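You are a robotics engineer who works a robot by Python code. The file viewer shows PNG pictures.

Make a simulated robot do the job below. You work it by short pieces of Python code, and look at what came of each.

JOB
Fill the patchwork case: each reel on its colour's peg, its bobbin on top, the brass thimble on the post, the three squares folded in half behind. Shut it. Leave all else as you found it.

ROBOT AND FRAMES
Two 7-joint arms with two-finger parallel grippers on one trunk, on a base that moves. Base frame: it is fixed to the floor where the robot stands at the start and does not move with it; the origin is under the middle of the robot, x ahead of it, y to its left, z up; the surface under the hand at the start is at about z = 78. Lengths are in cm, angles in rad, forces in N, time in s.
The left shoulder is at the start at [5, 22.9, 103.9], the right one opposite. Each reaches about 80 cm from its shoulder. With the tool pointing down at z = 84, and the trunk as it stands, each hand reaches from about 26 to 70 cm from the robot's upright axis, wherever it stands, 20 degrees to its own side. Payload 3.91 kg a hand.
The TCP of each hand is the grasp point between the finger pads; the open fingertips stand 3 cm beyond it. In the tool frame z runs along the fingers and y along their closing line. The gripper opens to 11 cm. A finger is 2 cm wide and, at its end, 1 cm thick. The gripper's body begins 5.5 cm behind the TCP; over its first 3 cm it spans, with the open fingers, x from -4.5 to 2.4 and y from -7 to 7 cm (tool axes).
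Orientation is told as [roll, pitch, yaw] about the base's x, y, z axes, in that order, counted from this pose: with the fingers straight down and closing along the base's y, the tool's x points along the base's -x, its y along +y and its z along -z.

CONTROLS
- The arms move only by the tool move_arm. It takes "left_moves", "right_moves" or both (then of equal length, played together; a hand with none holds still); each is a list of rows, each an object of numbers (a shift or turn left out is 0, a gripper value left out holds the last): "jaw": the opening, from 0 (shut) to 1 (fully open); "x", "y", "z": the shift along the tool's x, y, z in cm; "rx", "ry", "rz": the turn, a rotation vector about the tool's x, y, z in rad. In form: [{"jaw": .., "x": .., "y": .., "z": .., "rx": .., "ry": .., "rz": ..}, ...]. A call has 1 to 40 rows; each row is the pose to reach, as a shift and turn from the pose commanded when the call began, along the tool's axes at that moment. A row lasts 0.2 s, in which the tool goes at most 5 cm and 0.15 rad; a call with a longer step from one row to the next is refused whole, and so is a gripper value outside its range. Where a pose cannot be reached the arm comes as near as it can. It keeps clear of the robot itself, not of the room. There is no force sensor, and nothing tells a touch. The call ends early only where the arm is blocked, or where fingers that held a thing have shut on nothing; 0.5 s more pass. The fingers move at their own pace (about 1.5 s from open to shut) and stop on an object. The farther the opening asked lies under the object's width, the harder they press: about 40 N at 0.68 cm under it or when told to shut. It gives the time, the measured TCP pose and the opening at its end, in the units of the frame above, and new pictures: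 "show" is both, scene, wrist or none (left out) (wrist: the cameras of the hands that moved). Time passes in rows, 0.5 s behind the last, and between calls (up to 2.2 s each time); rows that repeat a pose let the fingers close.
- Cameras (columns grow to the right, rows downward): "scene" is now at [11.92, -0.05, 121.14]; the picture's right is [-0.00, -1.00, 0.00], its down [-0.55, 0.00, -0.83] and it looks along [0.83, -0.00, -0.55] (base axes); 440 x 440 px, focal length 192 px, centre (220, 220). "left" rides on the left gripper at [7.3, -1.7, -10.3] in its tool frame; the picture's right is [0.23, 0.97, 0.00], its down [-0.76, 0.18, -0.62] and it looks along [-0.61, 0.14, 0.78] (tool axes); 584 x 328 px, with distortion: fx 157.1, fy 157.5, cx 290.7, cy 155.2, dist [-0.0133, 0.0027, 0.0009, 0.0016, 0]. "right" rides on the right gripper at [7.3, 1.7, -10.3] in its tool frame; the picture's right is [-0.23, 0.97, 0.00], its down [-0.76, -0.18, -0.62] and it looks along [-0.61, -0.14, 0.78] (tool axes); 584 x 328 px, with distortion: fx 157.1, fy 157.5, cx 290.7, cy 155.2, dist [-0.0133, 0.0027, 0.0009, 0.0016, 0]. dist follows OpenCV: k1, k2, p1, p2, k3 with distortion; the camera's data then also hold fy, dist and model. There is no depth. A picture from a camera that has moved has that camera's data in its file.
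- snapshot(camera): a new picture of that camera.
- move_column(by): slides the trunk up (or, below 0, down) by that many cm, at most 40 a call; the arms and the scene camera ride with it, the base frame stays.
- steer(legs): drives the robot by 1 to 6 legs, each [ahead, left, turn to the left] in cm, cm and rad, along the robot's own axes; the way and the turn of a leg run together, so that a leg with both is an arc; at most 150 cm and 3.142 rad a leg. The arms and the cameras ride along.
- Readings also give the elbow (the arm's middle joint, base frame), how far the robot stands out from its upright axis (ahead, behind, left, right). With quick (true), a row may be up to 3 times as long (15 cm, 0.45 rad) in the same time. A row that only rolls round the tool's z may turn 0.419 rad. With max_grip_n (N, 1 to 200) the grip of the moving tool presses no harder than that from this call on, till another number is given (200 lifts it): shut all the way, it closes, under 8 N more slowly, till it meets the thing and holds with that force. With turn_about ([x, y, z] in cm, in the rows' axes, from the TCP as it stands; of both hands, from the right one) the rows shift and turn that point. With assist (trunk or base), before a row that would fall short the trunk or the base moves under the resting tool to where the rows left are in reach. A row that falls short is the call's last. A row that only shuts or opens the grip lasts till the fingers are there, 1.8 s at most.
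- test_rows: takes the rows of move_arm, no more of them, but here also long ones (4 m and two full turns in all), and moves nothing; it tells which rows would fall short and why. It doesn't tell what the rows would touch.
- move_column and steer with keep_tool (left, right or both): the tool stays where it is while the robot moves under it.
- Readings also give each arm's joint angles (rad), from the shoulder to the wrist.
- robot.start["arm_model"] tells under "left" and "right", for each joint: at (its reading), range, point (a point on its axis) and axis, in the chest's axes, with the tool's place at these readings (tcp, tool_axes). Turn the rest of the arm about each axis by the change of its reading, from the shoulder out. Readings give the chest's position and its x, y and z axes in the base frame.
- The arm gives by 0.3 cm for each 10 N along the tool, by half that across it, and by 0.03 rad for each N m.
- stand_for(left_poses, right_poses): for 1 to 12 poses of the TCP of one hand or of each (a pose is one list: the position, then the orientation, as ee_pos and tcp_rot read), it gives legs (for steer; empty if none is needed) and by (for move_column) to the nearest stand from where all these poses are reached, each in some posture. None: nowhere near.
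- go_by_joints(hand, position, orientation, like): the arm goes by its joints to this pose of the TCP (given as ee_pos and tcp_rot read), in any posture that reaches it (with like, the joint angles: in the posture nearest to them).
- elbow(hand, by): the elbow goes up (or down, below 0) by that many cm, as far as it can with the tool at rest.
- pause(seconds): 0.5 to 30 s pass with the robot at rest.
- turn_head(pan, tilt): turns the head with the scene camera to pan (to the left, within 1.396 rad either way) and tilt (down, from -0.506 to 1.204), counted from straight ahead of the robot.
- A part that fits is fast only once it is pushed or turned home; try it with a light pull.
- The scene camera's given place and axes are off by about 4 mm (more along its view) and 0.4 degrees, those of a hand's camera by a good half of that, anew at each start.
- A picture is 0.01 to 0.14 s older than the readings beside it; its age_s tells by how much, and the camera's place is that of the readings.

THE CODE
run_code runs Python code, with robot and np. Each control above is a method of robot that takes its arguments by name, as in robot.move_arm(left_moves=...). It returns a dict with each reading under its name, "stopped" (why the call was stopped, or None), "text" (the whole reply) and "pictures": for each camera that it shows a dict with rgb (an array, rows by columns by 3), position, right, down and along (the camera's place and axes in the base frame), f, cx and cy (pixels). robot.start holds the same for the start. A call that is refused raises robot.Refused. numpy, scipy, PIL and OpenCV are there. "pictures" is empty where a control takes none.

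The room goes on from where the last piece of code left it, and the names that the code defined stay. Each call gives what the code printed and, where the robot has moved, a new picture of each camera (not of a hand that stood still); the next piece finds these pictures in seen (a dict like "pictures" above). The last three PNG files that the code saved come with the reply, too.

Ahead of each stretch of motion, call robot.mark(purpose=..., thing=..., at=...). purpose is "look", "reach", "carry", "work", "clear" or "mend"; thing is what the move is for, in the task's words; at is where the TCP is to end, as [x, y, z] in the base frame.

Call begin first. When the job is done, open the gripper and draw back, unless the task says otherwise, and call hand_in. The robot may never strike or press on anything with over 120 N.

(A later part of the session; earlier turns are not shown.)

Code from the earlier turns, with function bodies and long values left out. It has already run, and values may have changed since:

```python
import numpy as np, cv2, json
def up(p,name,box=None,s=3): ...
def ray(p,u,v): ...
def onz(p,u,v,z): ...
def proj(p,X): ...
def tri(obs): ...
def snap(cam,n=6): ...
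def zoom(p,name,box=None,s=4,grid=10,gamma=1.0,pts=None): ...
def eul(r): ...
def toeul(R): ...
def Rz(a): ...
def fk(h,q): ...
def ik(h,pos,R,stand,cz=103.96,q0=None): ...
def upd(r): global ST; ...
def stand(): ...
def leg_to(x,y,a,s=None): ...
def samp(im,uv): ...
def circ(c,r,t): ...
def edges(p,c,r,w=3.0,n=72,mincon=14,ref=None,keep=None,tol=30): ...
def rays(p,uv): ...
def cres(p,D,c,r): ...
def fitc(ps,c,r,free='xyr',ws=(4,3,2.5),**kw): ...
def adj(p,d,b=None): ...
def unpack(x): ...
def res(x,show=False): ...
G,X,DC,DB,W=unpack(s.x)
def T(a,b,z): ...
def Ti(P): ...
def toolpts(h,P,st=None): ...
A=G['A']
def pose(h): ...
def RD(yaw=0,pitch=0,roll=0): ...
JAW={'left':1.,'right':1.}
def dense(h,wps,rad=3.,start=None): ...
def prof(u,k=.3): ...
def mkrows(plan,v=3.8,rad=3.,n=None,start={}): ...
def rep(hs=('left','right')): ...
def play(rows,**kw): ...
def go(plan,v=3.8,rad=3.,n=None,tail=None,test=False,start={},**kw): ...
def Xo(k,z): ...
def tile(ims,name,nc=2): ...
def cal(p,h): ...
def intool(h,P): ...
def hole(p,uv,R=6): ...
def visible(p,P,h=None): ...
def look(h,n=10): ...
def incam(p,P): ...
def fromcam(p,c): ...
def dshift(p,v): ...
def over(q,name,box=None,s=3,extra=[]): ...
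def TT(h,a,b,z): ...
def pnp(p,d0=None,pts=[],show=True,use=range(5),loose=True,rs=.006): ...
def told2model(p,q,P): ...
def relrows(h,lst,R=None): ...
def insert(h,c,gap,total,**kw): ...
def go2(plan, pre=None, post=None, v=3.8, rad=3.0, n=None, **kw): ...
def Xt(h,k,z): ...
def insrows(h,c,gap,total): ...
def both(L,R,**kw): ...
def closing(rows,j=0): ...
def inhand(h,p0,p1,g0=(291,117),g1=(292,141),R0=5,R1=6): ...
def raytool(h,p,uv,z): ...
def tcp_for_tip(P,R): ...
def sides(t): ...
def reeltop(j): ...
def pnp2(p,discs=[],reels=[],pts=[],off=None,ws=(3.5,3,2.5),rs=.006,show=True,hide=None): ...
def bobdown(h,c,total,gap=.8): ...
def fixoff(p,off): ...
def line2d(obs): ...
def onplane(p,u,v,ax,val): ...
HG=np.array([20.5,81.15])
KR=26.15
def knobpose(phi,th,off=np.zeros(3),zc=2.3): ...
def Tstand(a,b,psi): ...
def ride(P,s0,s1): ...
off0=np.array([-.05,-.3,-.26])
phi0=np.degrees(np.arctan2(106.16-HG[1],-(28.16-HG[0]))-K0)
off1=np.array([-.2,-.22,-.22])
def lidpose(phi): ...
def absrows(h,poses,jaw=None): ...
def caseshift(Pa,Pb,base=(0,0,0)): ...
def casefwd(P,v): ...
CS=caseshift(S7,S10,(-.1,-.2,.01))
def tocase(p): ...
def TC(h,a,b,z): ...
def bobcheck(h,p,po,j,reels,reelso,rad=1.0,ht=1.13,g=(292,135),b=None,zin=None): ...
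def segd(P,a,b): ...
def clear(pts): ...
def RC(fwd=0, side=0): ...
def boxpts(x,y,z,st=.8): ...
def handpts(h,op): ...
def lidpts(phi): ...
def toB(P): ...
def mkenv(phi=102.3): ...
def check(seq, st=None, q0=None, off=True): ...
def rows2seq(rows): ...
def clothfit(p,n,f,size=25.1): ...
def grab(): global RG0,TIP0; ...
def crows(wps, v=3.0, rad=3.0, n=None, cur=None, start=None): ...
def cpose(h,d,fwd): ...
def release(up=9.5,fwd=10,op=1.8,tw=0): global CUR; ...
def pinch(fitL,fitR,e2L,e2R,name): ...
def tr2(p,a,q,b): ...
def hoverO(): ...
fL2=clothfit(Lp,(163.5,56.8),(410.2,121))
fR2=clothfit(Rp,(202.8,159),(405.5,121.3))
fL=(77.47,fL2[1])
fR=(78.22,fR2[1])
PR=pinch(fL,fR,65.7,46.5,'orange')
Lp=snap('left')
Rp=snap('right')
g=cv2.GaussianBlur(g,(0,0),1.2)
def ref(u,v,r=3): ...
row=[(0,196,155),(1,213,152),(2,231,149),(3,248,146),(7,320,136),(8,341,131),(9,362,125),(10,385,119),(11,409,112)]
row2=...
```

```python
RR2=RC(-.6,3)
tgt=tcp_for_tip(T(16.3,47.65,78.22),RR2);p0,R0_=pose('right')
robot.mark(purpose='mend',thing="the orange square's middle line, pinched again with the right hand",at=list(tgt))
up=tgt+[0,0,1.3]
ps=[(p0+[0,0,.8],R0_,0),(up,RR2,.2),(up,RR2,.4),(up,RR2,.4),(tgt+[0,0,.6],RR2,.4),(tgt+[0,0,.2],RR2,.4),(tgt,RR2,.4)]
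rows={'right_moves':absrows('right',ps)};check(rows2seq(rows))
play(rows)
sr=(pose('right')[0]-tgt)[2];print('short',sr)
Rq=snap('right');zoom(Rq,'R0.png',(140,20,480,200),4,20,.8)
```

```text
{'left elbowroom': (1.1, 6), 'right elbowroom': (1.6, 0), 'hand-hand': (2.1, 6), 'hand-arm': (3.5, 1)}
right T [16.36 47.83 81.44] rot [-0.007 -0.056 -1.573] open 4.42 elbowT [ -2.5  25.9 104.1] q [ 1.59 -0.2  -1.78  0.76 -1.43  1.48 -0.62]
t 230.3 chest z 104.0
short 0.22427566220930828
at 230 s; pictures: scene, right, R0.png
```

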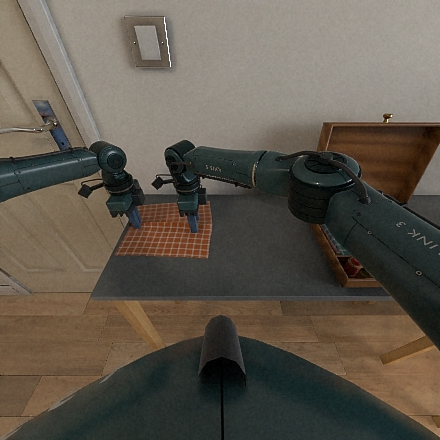

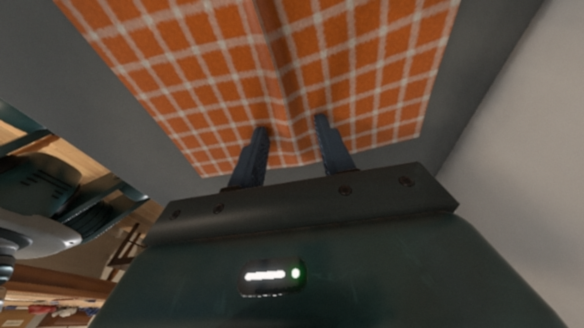

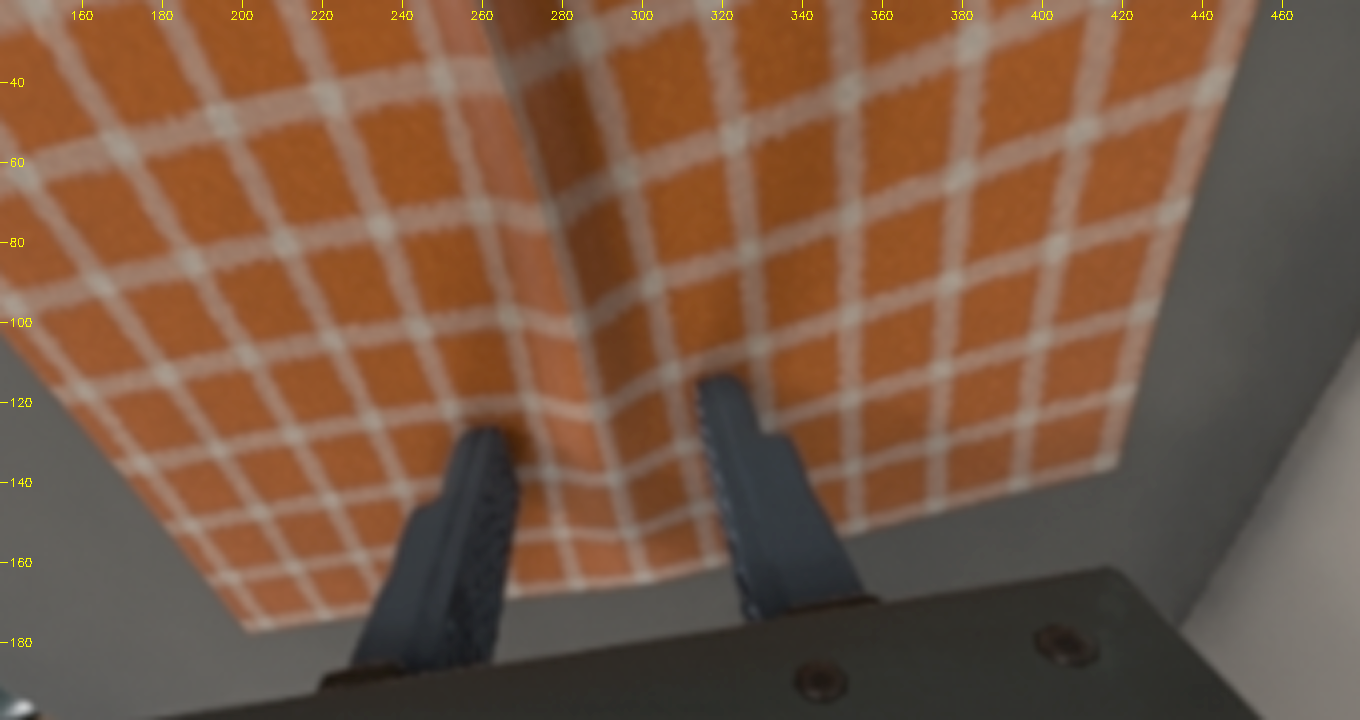

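```python
robot.mark(purpose='work',thing='the orange square, pinched along its middle line',at=list(pose('right')[0]))
play({'right_moves':[dict(jaw=j/11) for j in [3.3,2.2,1.2,0,0]]},max_grip_n=25)
PR=(PR[0],sr);grab()
Rp=snap('right');zoom(Rp,'R.png',(140,20,480,200),4,20,.8)
```

```text
right T [16.33 47.87 81.44] rot [-0.004 -0.049 -1.571] open 0.18 elbowT [ -2.4  25.7 104.1] q [ 1.59 -0.19 -1.78  0.78 -1.43  1.48 -0.61]
t 233.0 chest z 103.98
{'left': array([15.97284115, 65.59819323, 77.92083096]), 'right': array([16.32219175, 47.72206045, 78.44362475])}
at 233 s; pictures: scene, right, R.png
```

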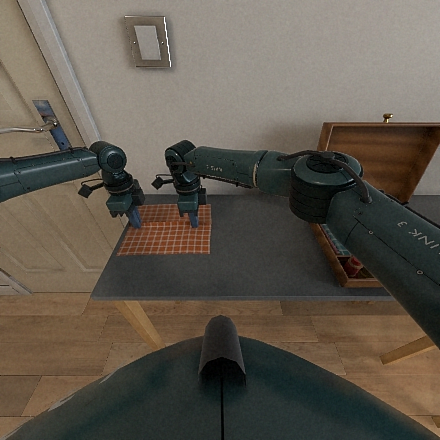

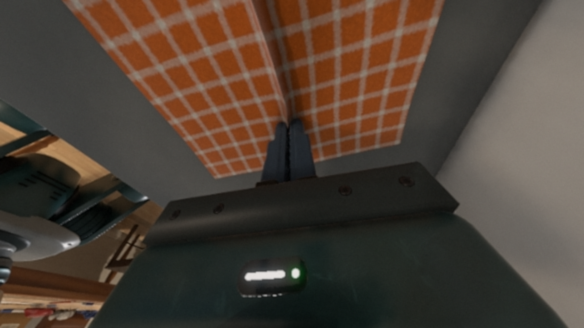

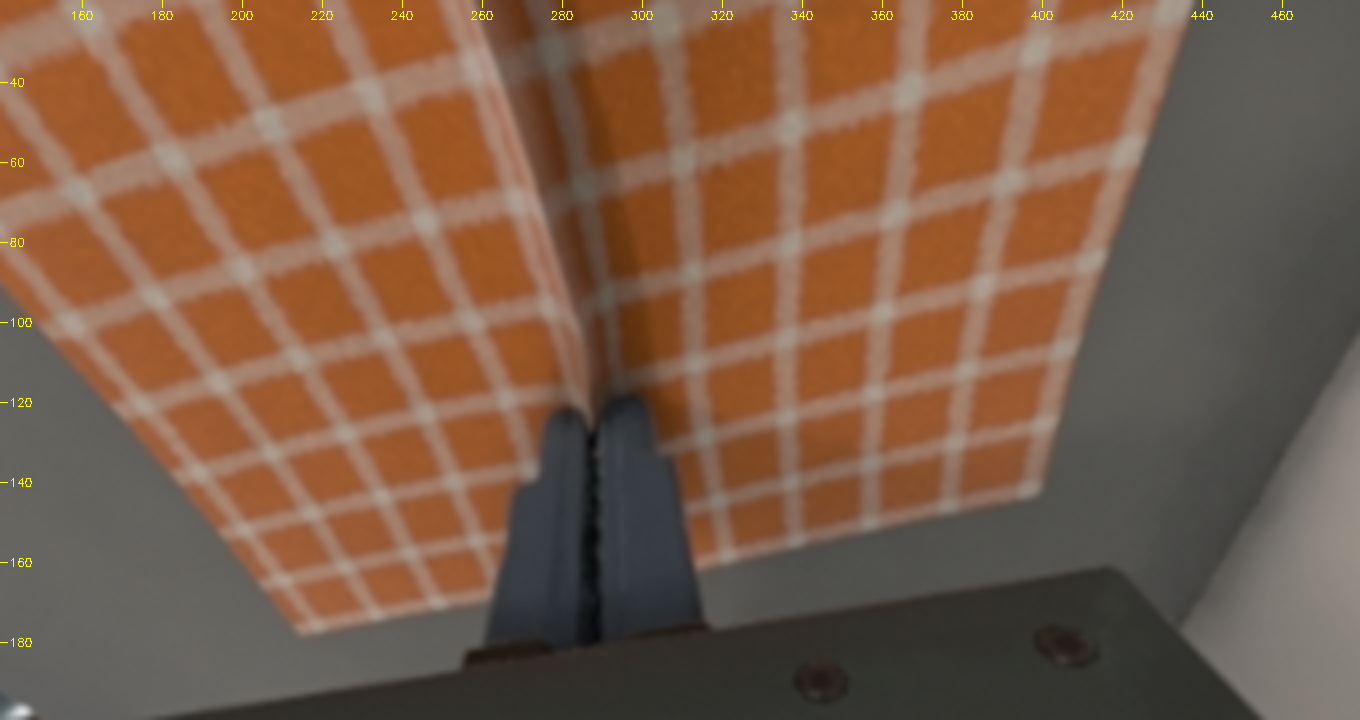

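```python
print(onplane(Rp,213.5,178,2,78.22),onplane(Rp,399.5,143,2,78.22))
E1=16.15;DH={'left':np.array([.06,0,0]),'right':np.array([-.19,0,0])};CUR=(0,0,0,0);DE2=-58.4
wp=[(0,0,6,0),(-1.2,-.5,15.3,14),(-2.2,-16,16,20),(-2.2,-32.1,16,22)]
rows=crows(wp,2.6)
for k,pr_ in zip(('left_moves','right_moves'),PR):
    for x in rows[k]: x['z']-=float(pr_)
check(rows2seq(rows));tr_=robot.test_rows(**rows)['text'];print(tr_,len(rows['left_moves']))
assert 'every row' in tr_
robot.mark(purpose='carry',thing='the orange square, folded in half',at=list(cpose('left',wp[-1][:3],22)[0]))
play(rows);CUR=wp[-1]
Lp=snap('left');Rp=snap('right');Sp=snap('scene')
zoom(Lp,'L.png',(180,20,400,200),5,20,.8);zoom(Rp,'R.png',(160,0,400,200),5,20,.8);zoom(Sp,'S.png',(210,150,380,280),7,10,.8)
```

```text
[ 5.18 43.05 78.22] [27.03 43.47 78.22]
{'left elbowroom': (0.8, 15), 'right elbowroom': (0.7, 25), 'hand-hand': (2.0, 7), 'hand-arm': (4.0, 0)}
every row is in reach 26
left T [12.8  33.69 96.86] rot [ 0.382 -0.026 -1.578] open 0.21 elbowT [ -2.5  63.  112.5] q [ 1.84  0.05 -1.58  1.4   1.47 -1.51 -0.21]
right T [12.84 15.89 97.37] rot [ 0.375 -0.051 -1.587] open 0.18 elbowT [-13.9  -5.6 112.4] q [ 2.01  0.92 -1.78  1.85 -1.61  1.45 -0.64]
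t 238.7 chest z 104.17
at 239 s; pictures: scene, right, left, L.png, R.png, S.png
```

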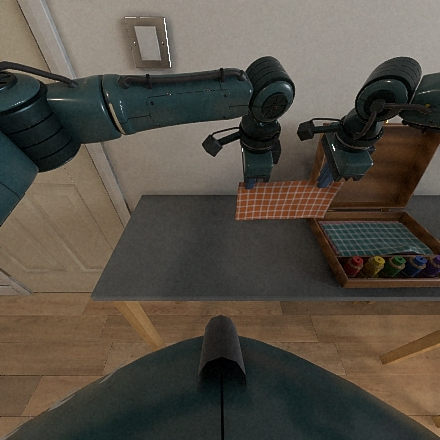

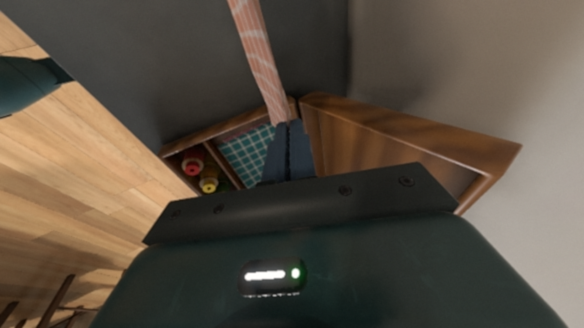

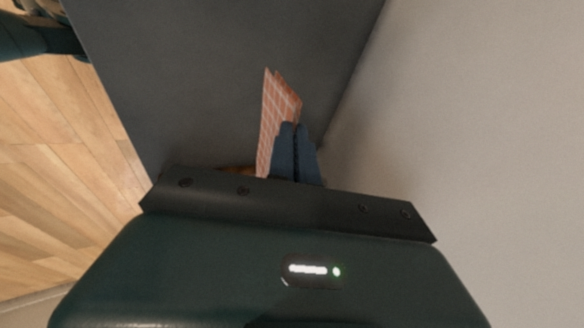

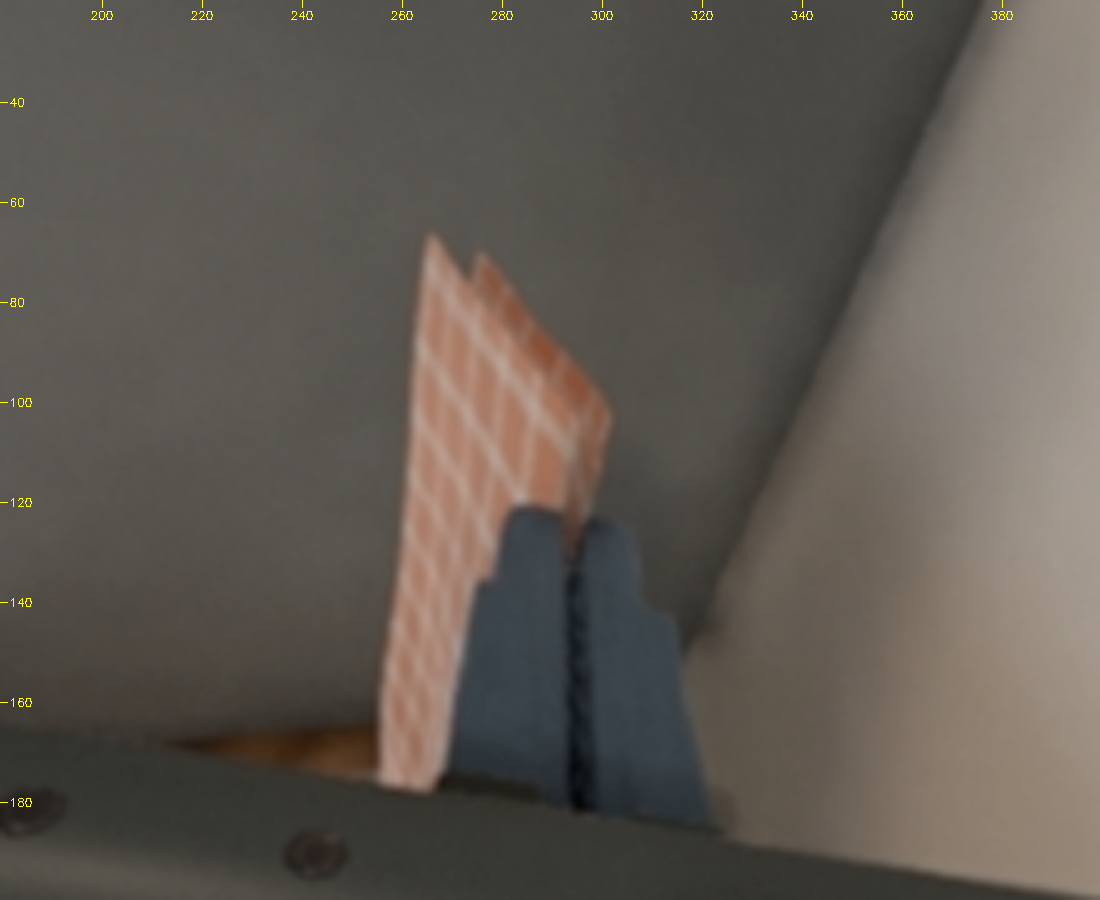

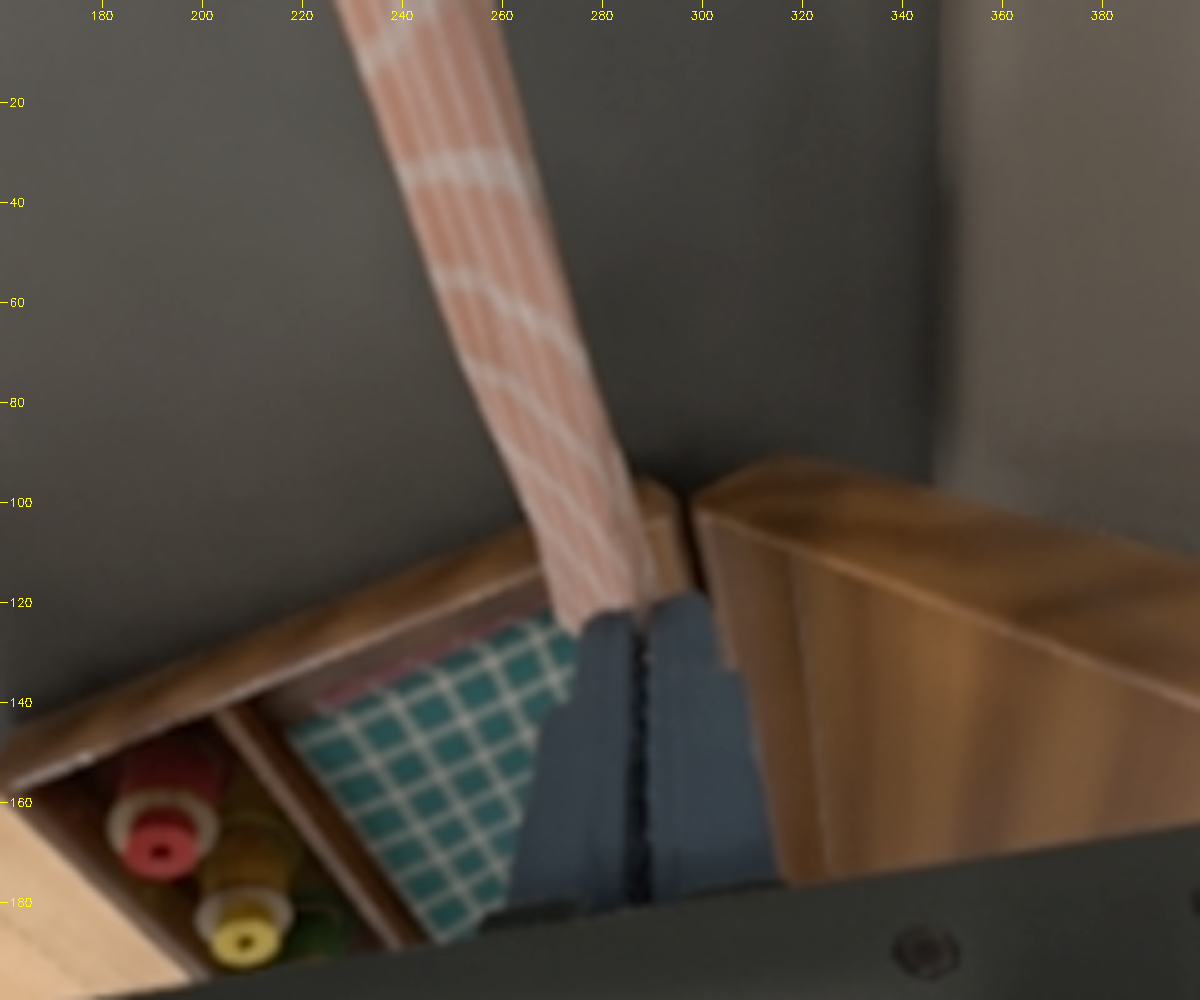

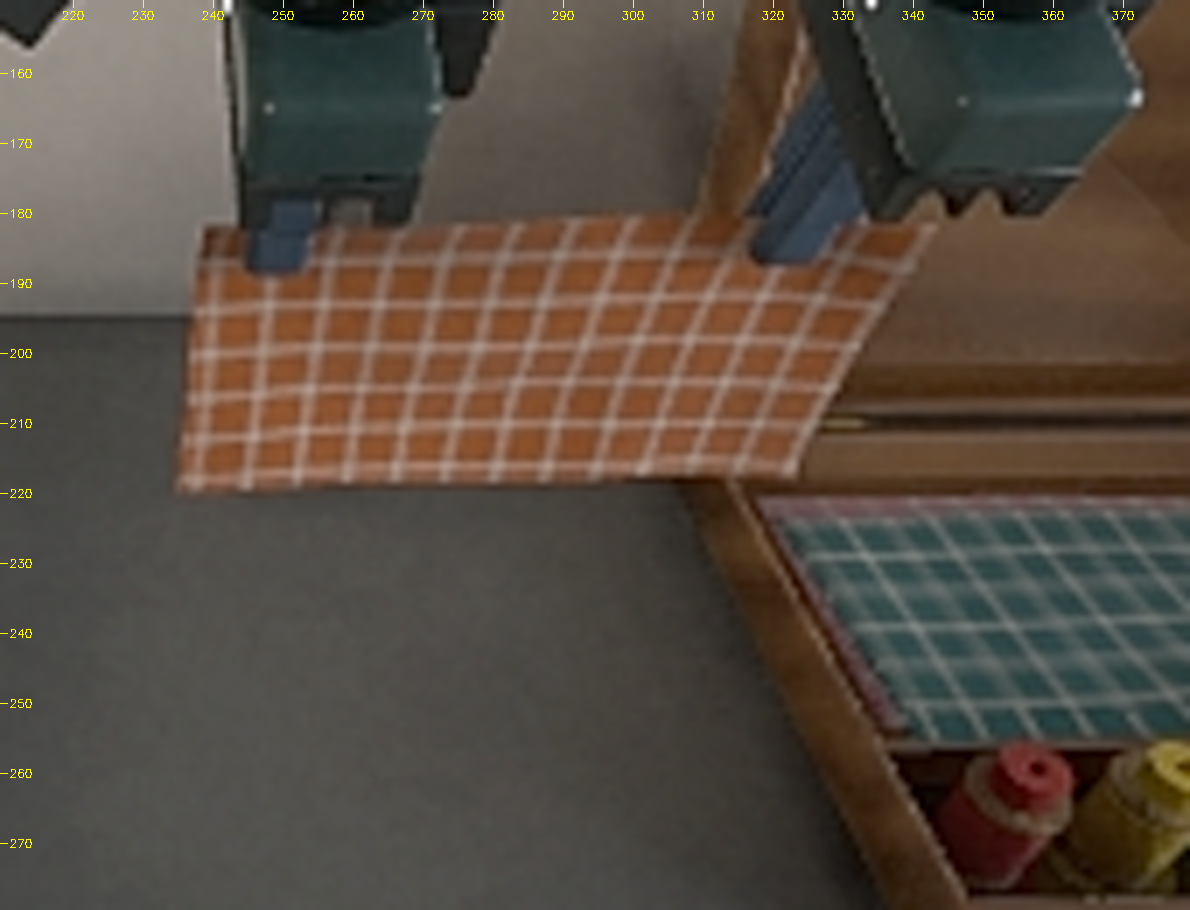

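```python
st=Tstand(-36,14.5,0);s0=stand()
robot.mark(purpose='carry',thing='the orange square, over the rear compartment',at=list(ride(pose('left')[0],s0,st)))
r=upd(robot.steer(legs=[leg_to(*st)]));print(r['stopped'],Ti([*stand()[:2],0]),stand()[2]-A);rep(['left','right'])
tips={h:Ti(pose(h)[0]+3*pose(h)[1][:,2]) for h in('left','right')};print(tips,{h:tips[h]-TIP0[h]-DH[h] for h in tips})
Lp=snap('left');Rp=snap('right');Sp=snap('scene')
zoom(Lp,'L.png',(180,20,400,200),5,20,.8);zoom(Rp,'R.png',(160,0,400,200),5,20,.8);zoom(Sp,'S.png',(210,150,380,300),7,10,.8)
```

```text
None [-35.93857831  14.56411811   0.        ] -0.0006778169144160684
left T [14.28  7.54 96.86] rot [ 0.382 -0.026 -1.576] open 0.21 elbowT [ -1.   36.9 112.5] q [ 1.84  0.05 -1.58  1.4   1.47 -1.51 -0.21]
right T [ 14.37 -10.25  97.37] rot [ 0.375 -0.051 -1.585] open 0.18 elbowT [-12.3 -31.8 112.4] q [ 2.01  0.92 -1.78  1.85 -1.61  1.45 -0.64]
{'left': array([15.40177708,  7.46493892, 94.07717805]), 'right': array([ 15.46575091, -10.40407575,  94.58210672])} {'left': array([ -0.63106408, -58.13325431,  16.15634709]), 'right': array([ -0.66644084, -58.12613619,  16.13848197])}
at 242 s; pictures: scene, right, left, L.png, R.png, S.png
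```

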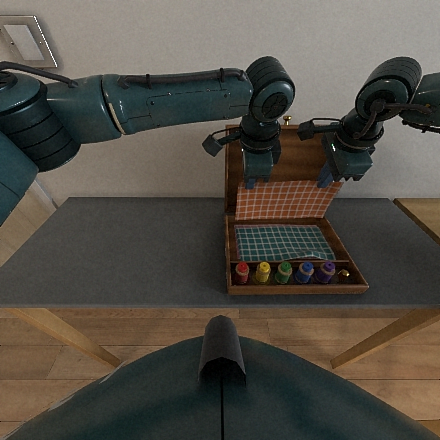

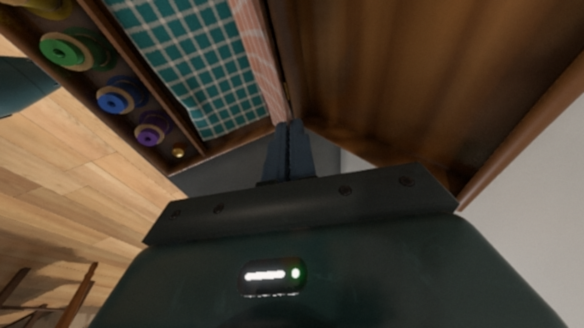

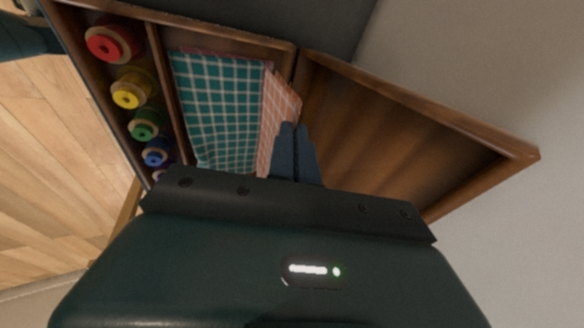

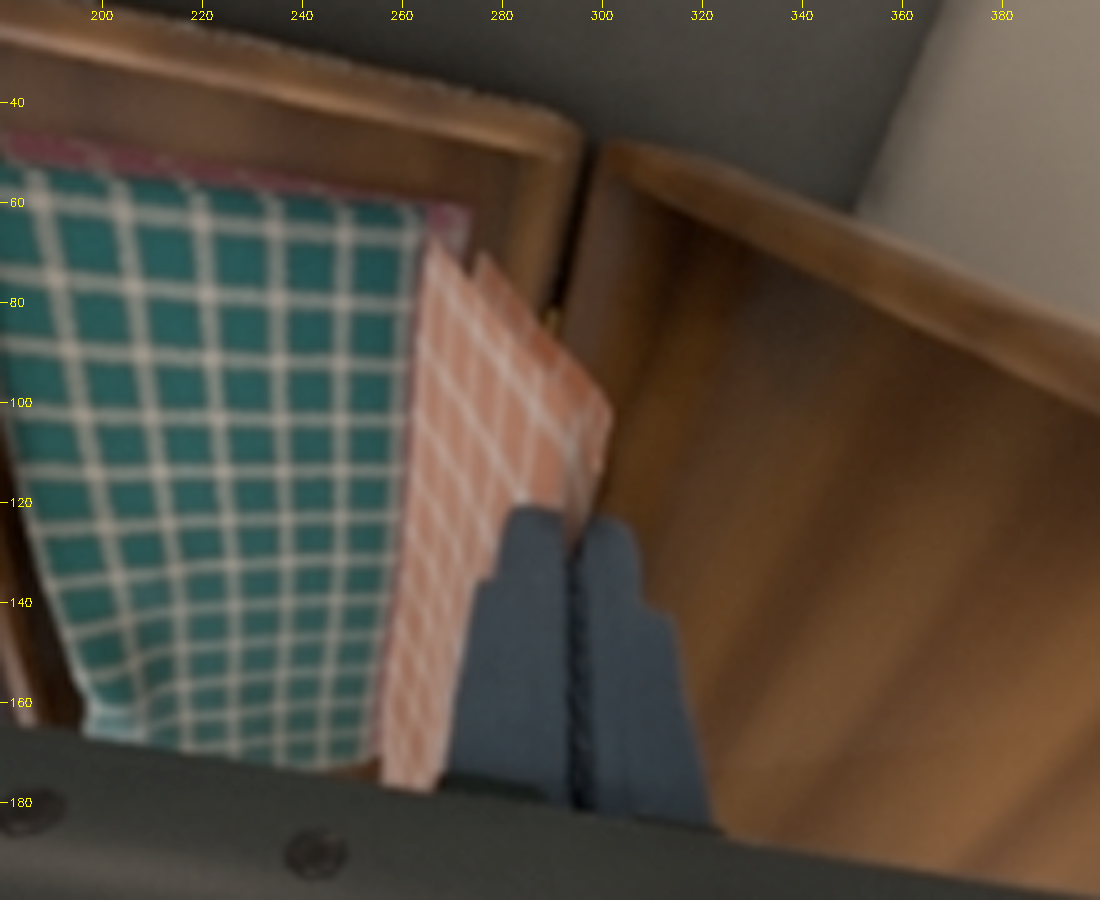

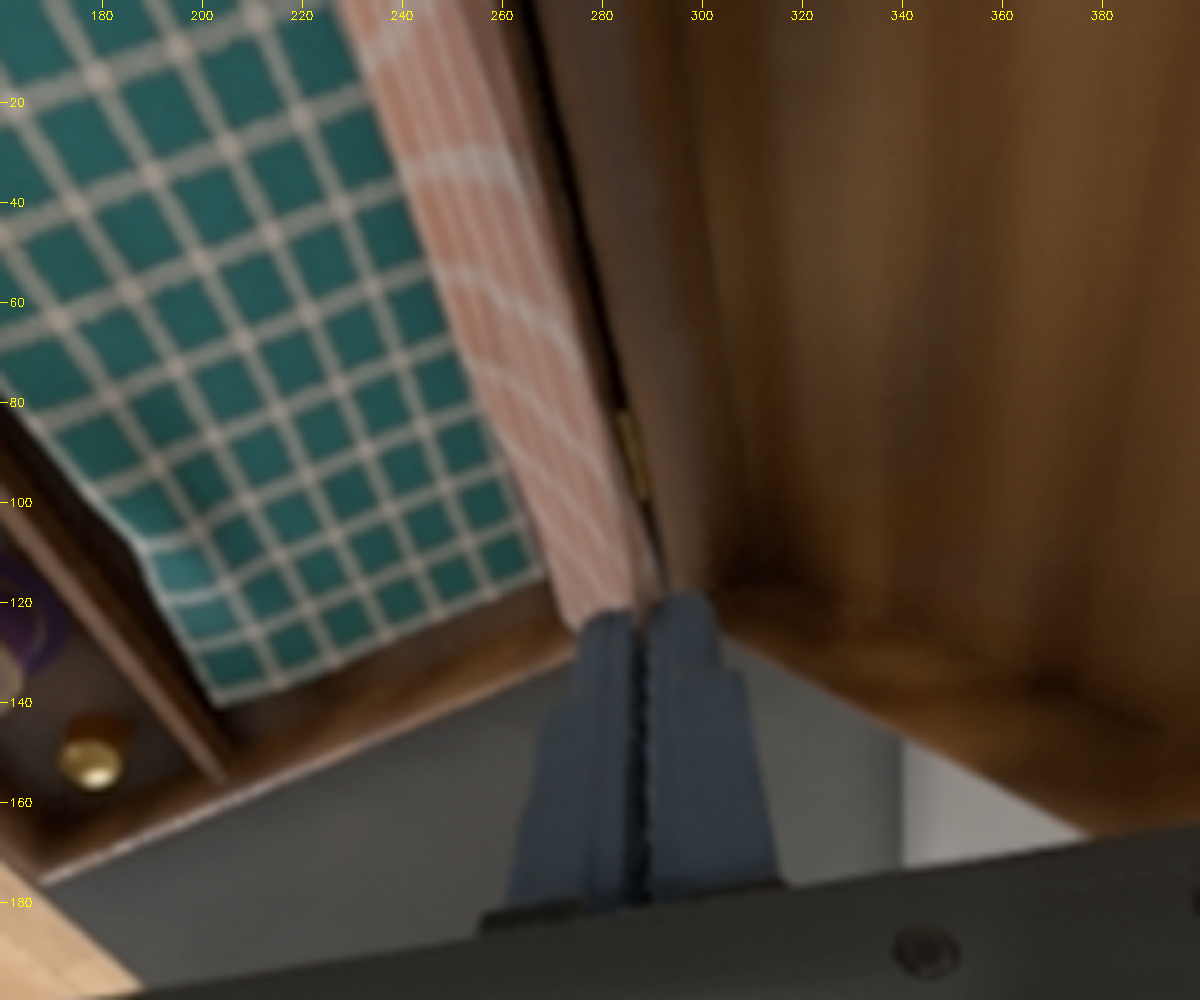

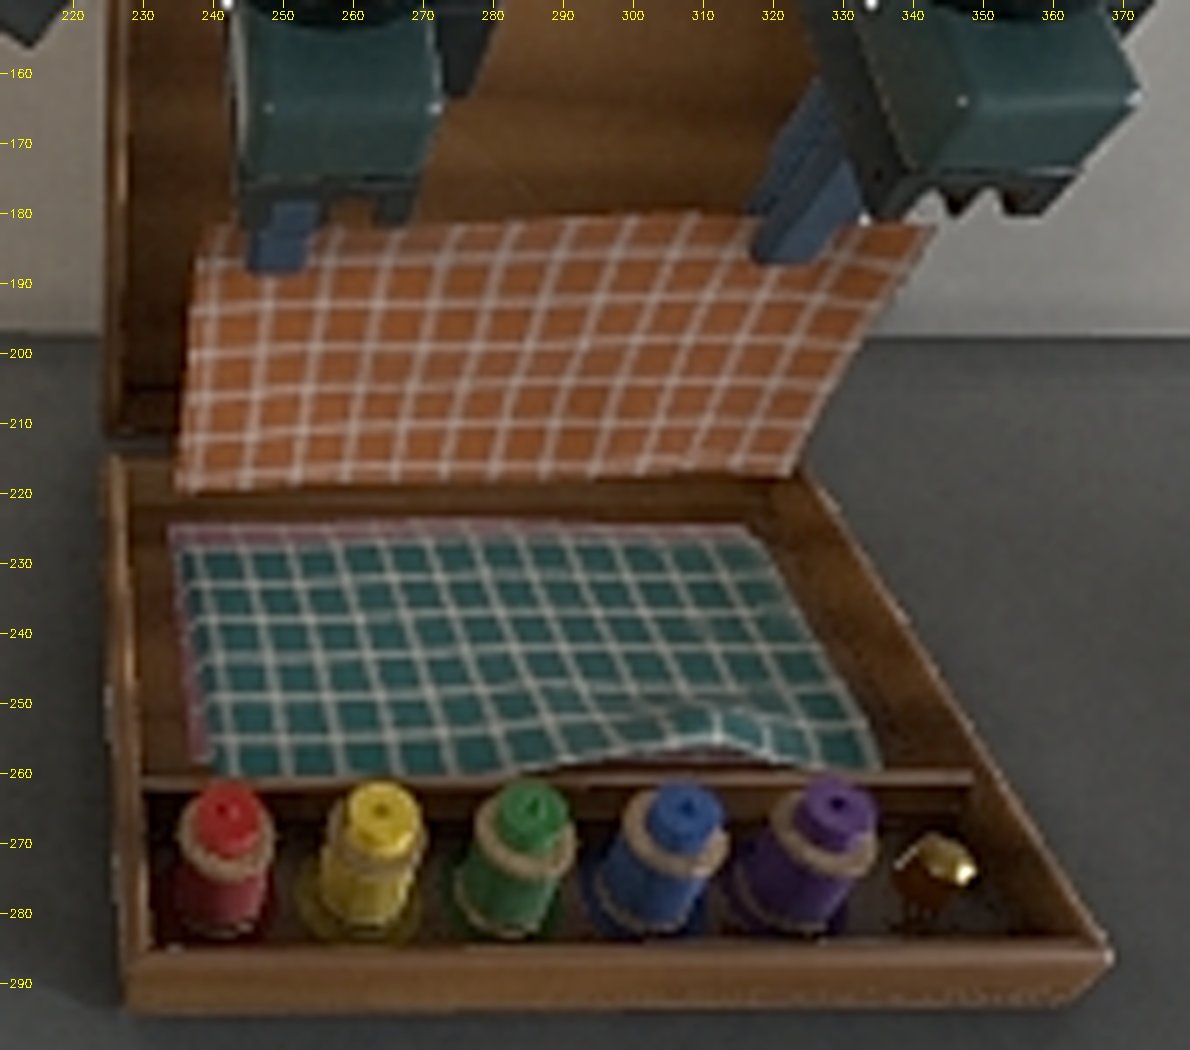

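```python
Sa=adj(Sp,DC['S'])
print('L corner',tr2(Lp,(266,66),Sa,(234.8,220)))
print('R corner',tr2(Rp,(272,124),Sa,(323.5,217.8)))
print('teal corners',tr2(Rp,(203,141),Sa,(336,260)),tr2(Rp,(267,116),Sa,(318.5,227)),tr2(Lp,(263,60.5),Sa,(235.5,227)))
print('teal bump',tr2(Rp,(188,108.5),Sa,(312,254)))
print('far layer L corner',onplane(Lp,276,70,1,10.1),onplane(Lp,276,70,2,83.1))
```

```text
L corner (array([15.57, 10.1 , 82.65]), 0.06)
R corner (array([ 15.42, -14.81,  83.68]), 0.03)
teal corners (array([  3.66, -14.59,  80.2 ]), 0.02) (array([ 15.54, -14.83,  79.92]), 0.03) (array([16.  ,  9.87, 79.36]), 0.25)
teal bump (array([ 4.91, -8.77, 80.98]), 0.0)
far layer L corner [16.69 10.1  83.63] [16.88  9.98 83.1 ]
at 242 s; pictures: none, as the robot has not moved
```

```python
CUR=(-.65,-58.13,16.1,22);D2=-58.2
wp=[(17.6-E1,D2,14.0,22),(17.4-E1,D2,12.55,22),(15.1-E1,D2,11.75,22),(6.6-E1,D2,2.55,22)]
rows=crows(wp,1.3,rad=1.5)
check(rows2seq(rows));tr_=robot.test_rows(**rows)['text'];print(tr_,len(rows['left_moves']))
assert 'every row' in tr_
robot.mark(purpose='carry',thing="the orange square, laid folded on the other two",at=list(cpose('left',wp[-1][:3],22)[0]))
play(rows);CUR=wp[-1]
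Lp=snap('left');Rp=snap('right');Sp=snap('scene')
zoom(Lp,'L.png',(220,60,440,220),6,20,.8);zoom(Rp,'R.png',(200,0,440,200),5,20,.8);zoom(Sp,'S.png',(210,190,380,300),6,10,.8)
```

```text
{'left elbowroom': (0.7, 19), 'left hand-case': (2.1, 21), 'left hand-lid': (4.6, 5), 'right elbowroom': (0.2, 21), 'right hand-case': (2.2, 21), 'right hand-lid': (4.6, 5), 'hand-hand': (2.0, 0), 'hand-arm': (4.1, 0)}
every row is in reach 22
left T [ 5.33  7.5  83.26] rot [ 0.391 -0.023 -1.582] open 0.21 elbowT [  0.   37.5 106.5] q [ 1.66  0.06 -1.76  1.78  1.22 -1.42  0.2 ]
right T [  5.54 -10.29  83.79] rot [ 0.377 -0.045 -1.589] open 0.18 elbowT [-15.7 -35.3 107. ] q [ 1.8   1.11 -1.93  2.26 -1.97  1.29 -0.34]
t 247.0 chest z 104.16
at 247 s; pictures: scene, right, left, L.png, R.png, S.png
```

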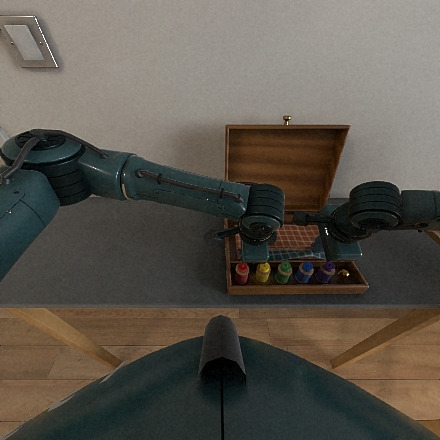

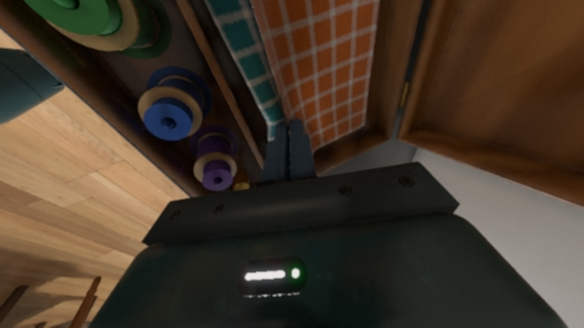

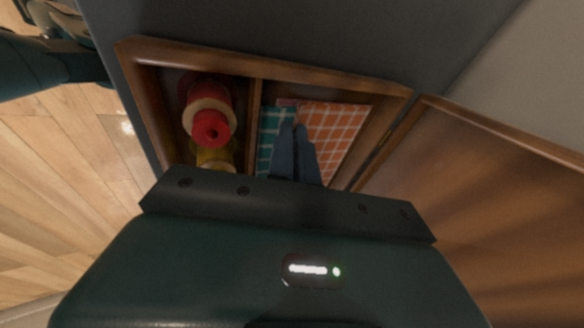

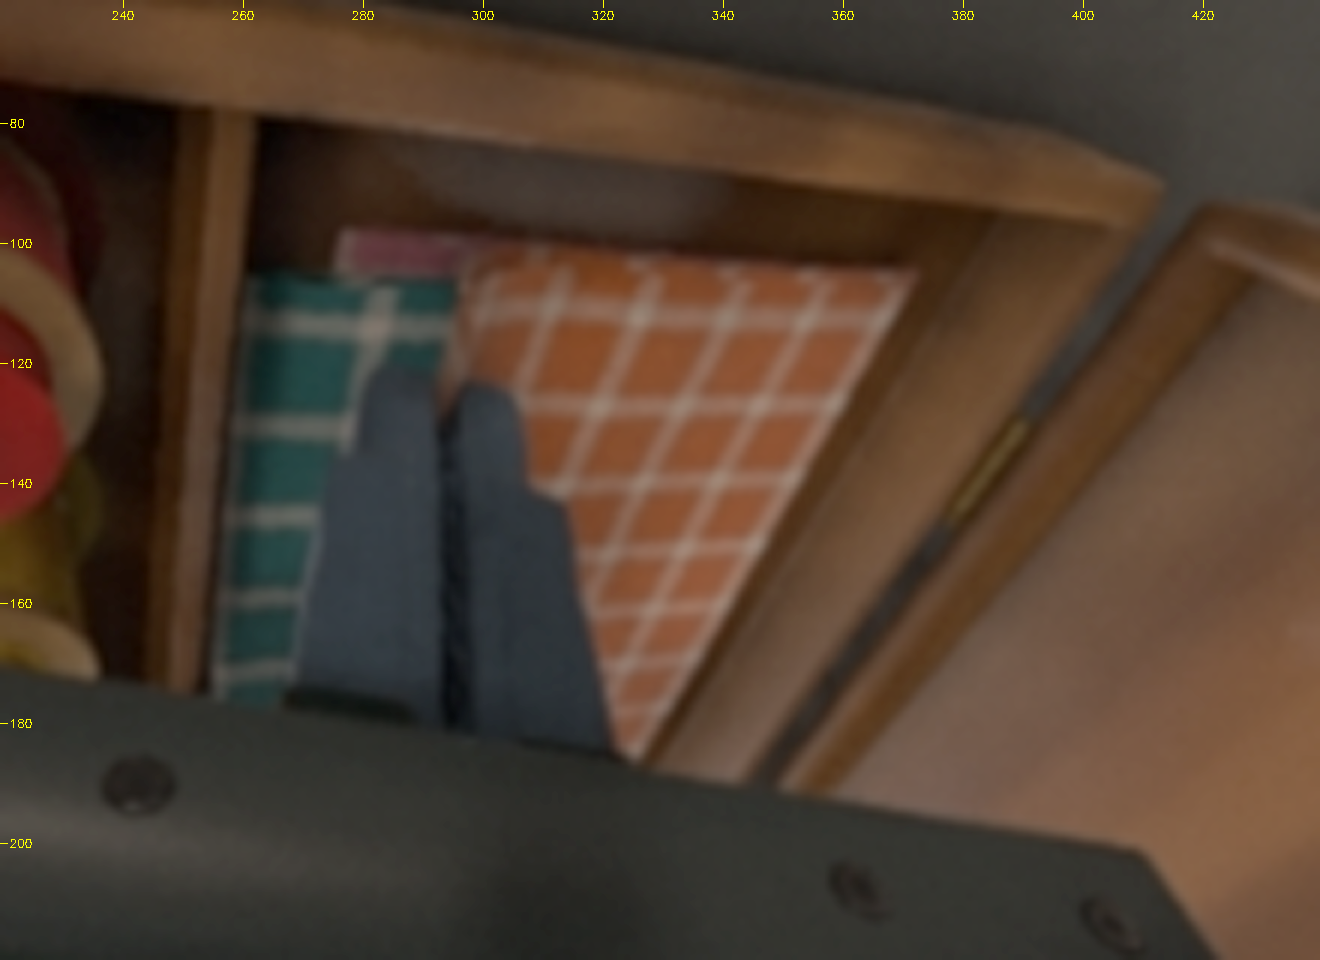

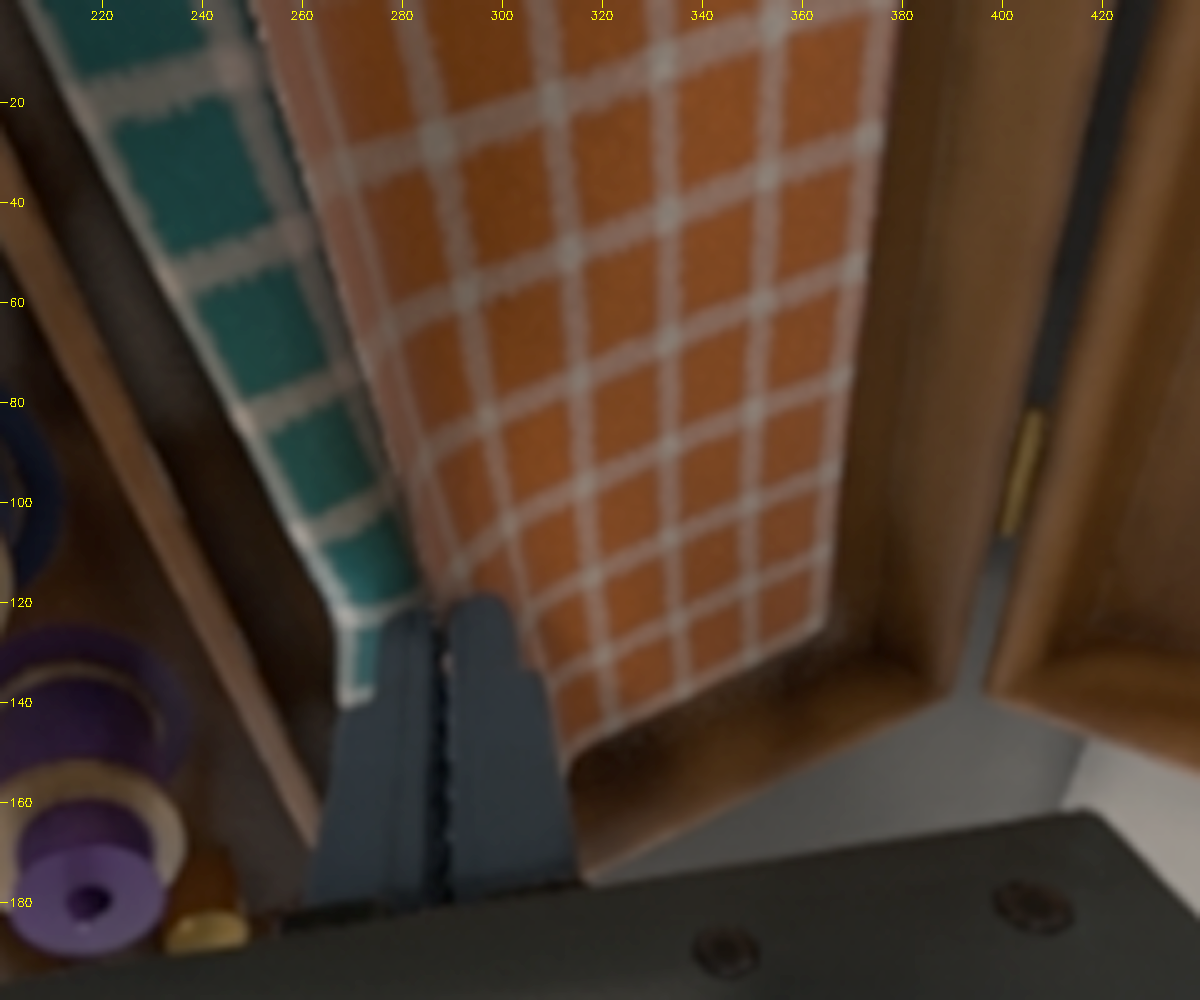

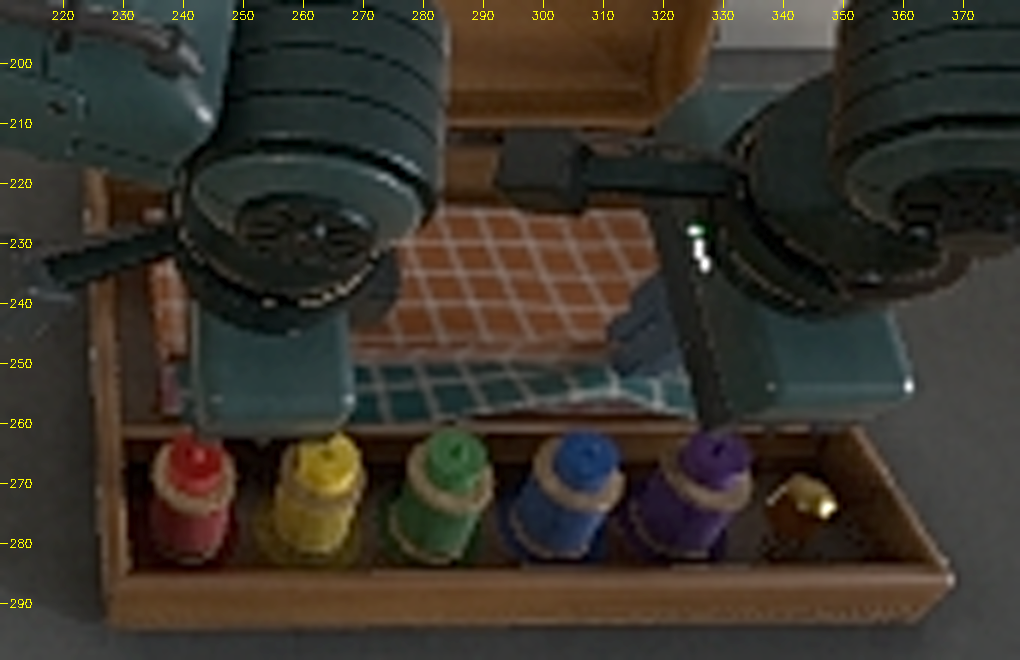

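```python
rows=release()
robot.mark(purpose='clear',thing='the orange square',at=list(cpose('left',CUR[:3],CUR[3])[0]))
play(rows)
Lp=snap('left');Rp=snap('right');Sp=snap('scene')
zoom(Lp,'L.png',(200,20,440,200),5,20,.8);zoom(Rp,'R.png',(180,0,420,200),5,20,.8);zoom(Sp,'S.png',(210,190,380,300),7,10,.8)
print(HG,KR,phi0,off0,off1,CS)
```

```text
{'left elbowroom': (0.7, 0), 'left hand-case': (1.3, 0), 'right elbowroom': (0.2, 1), 'right hand-case': (1.5, 0), 'hand-hand': (2.0, 1), 'hand-arm': (4.1, 6)}
every row is in reach
left T [ 6.99  7.48 92.87] rot [ 0.182 -0.021 -1.564] open 4.39 elbowT [ -0.4  37.6 110.3] q [ 1.77  0.07 -1.56  1.57  1.59 -1.57 -0.06]
right T [  6.97 -10.35  93.49] rot [ 0.173 -0.045 -1.576] open 4.39 elbowT [-14.2 -33.6 111. ] q [ 1.98  1.01 -1.79  2.03 -1.49  1.54 -0.57]
t 249.1 chest z 104.21
[20.5  81.15] 26.15 102.52864727613581 [-0.05 -0.3  -0.26] [-0.2  -0.22 -0.22] [-0.19982052 -0.27736667  0.0151166 ]
at 249 s; pictures: scene, right, left, L.png, R.png, S.png
```

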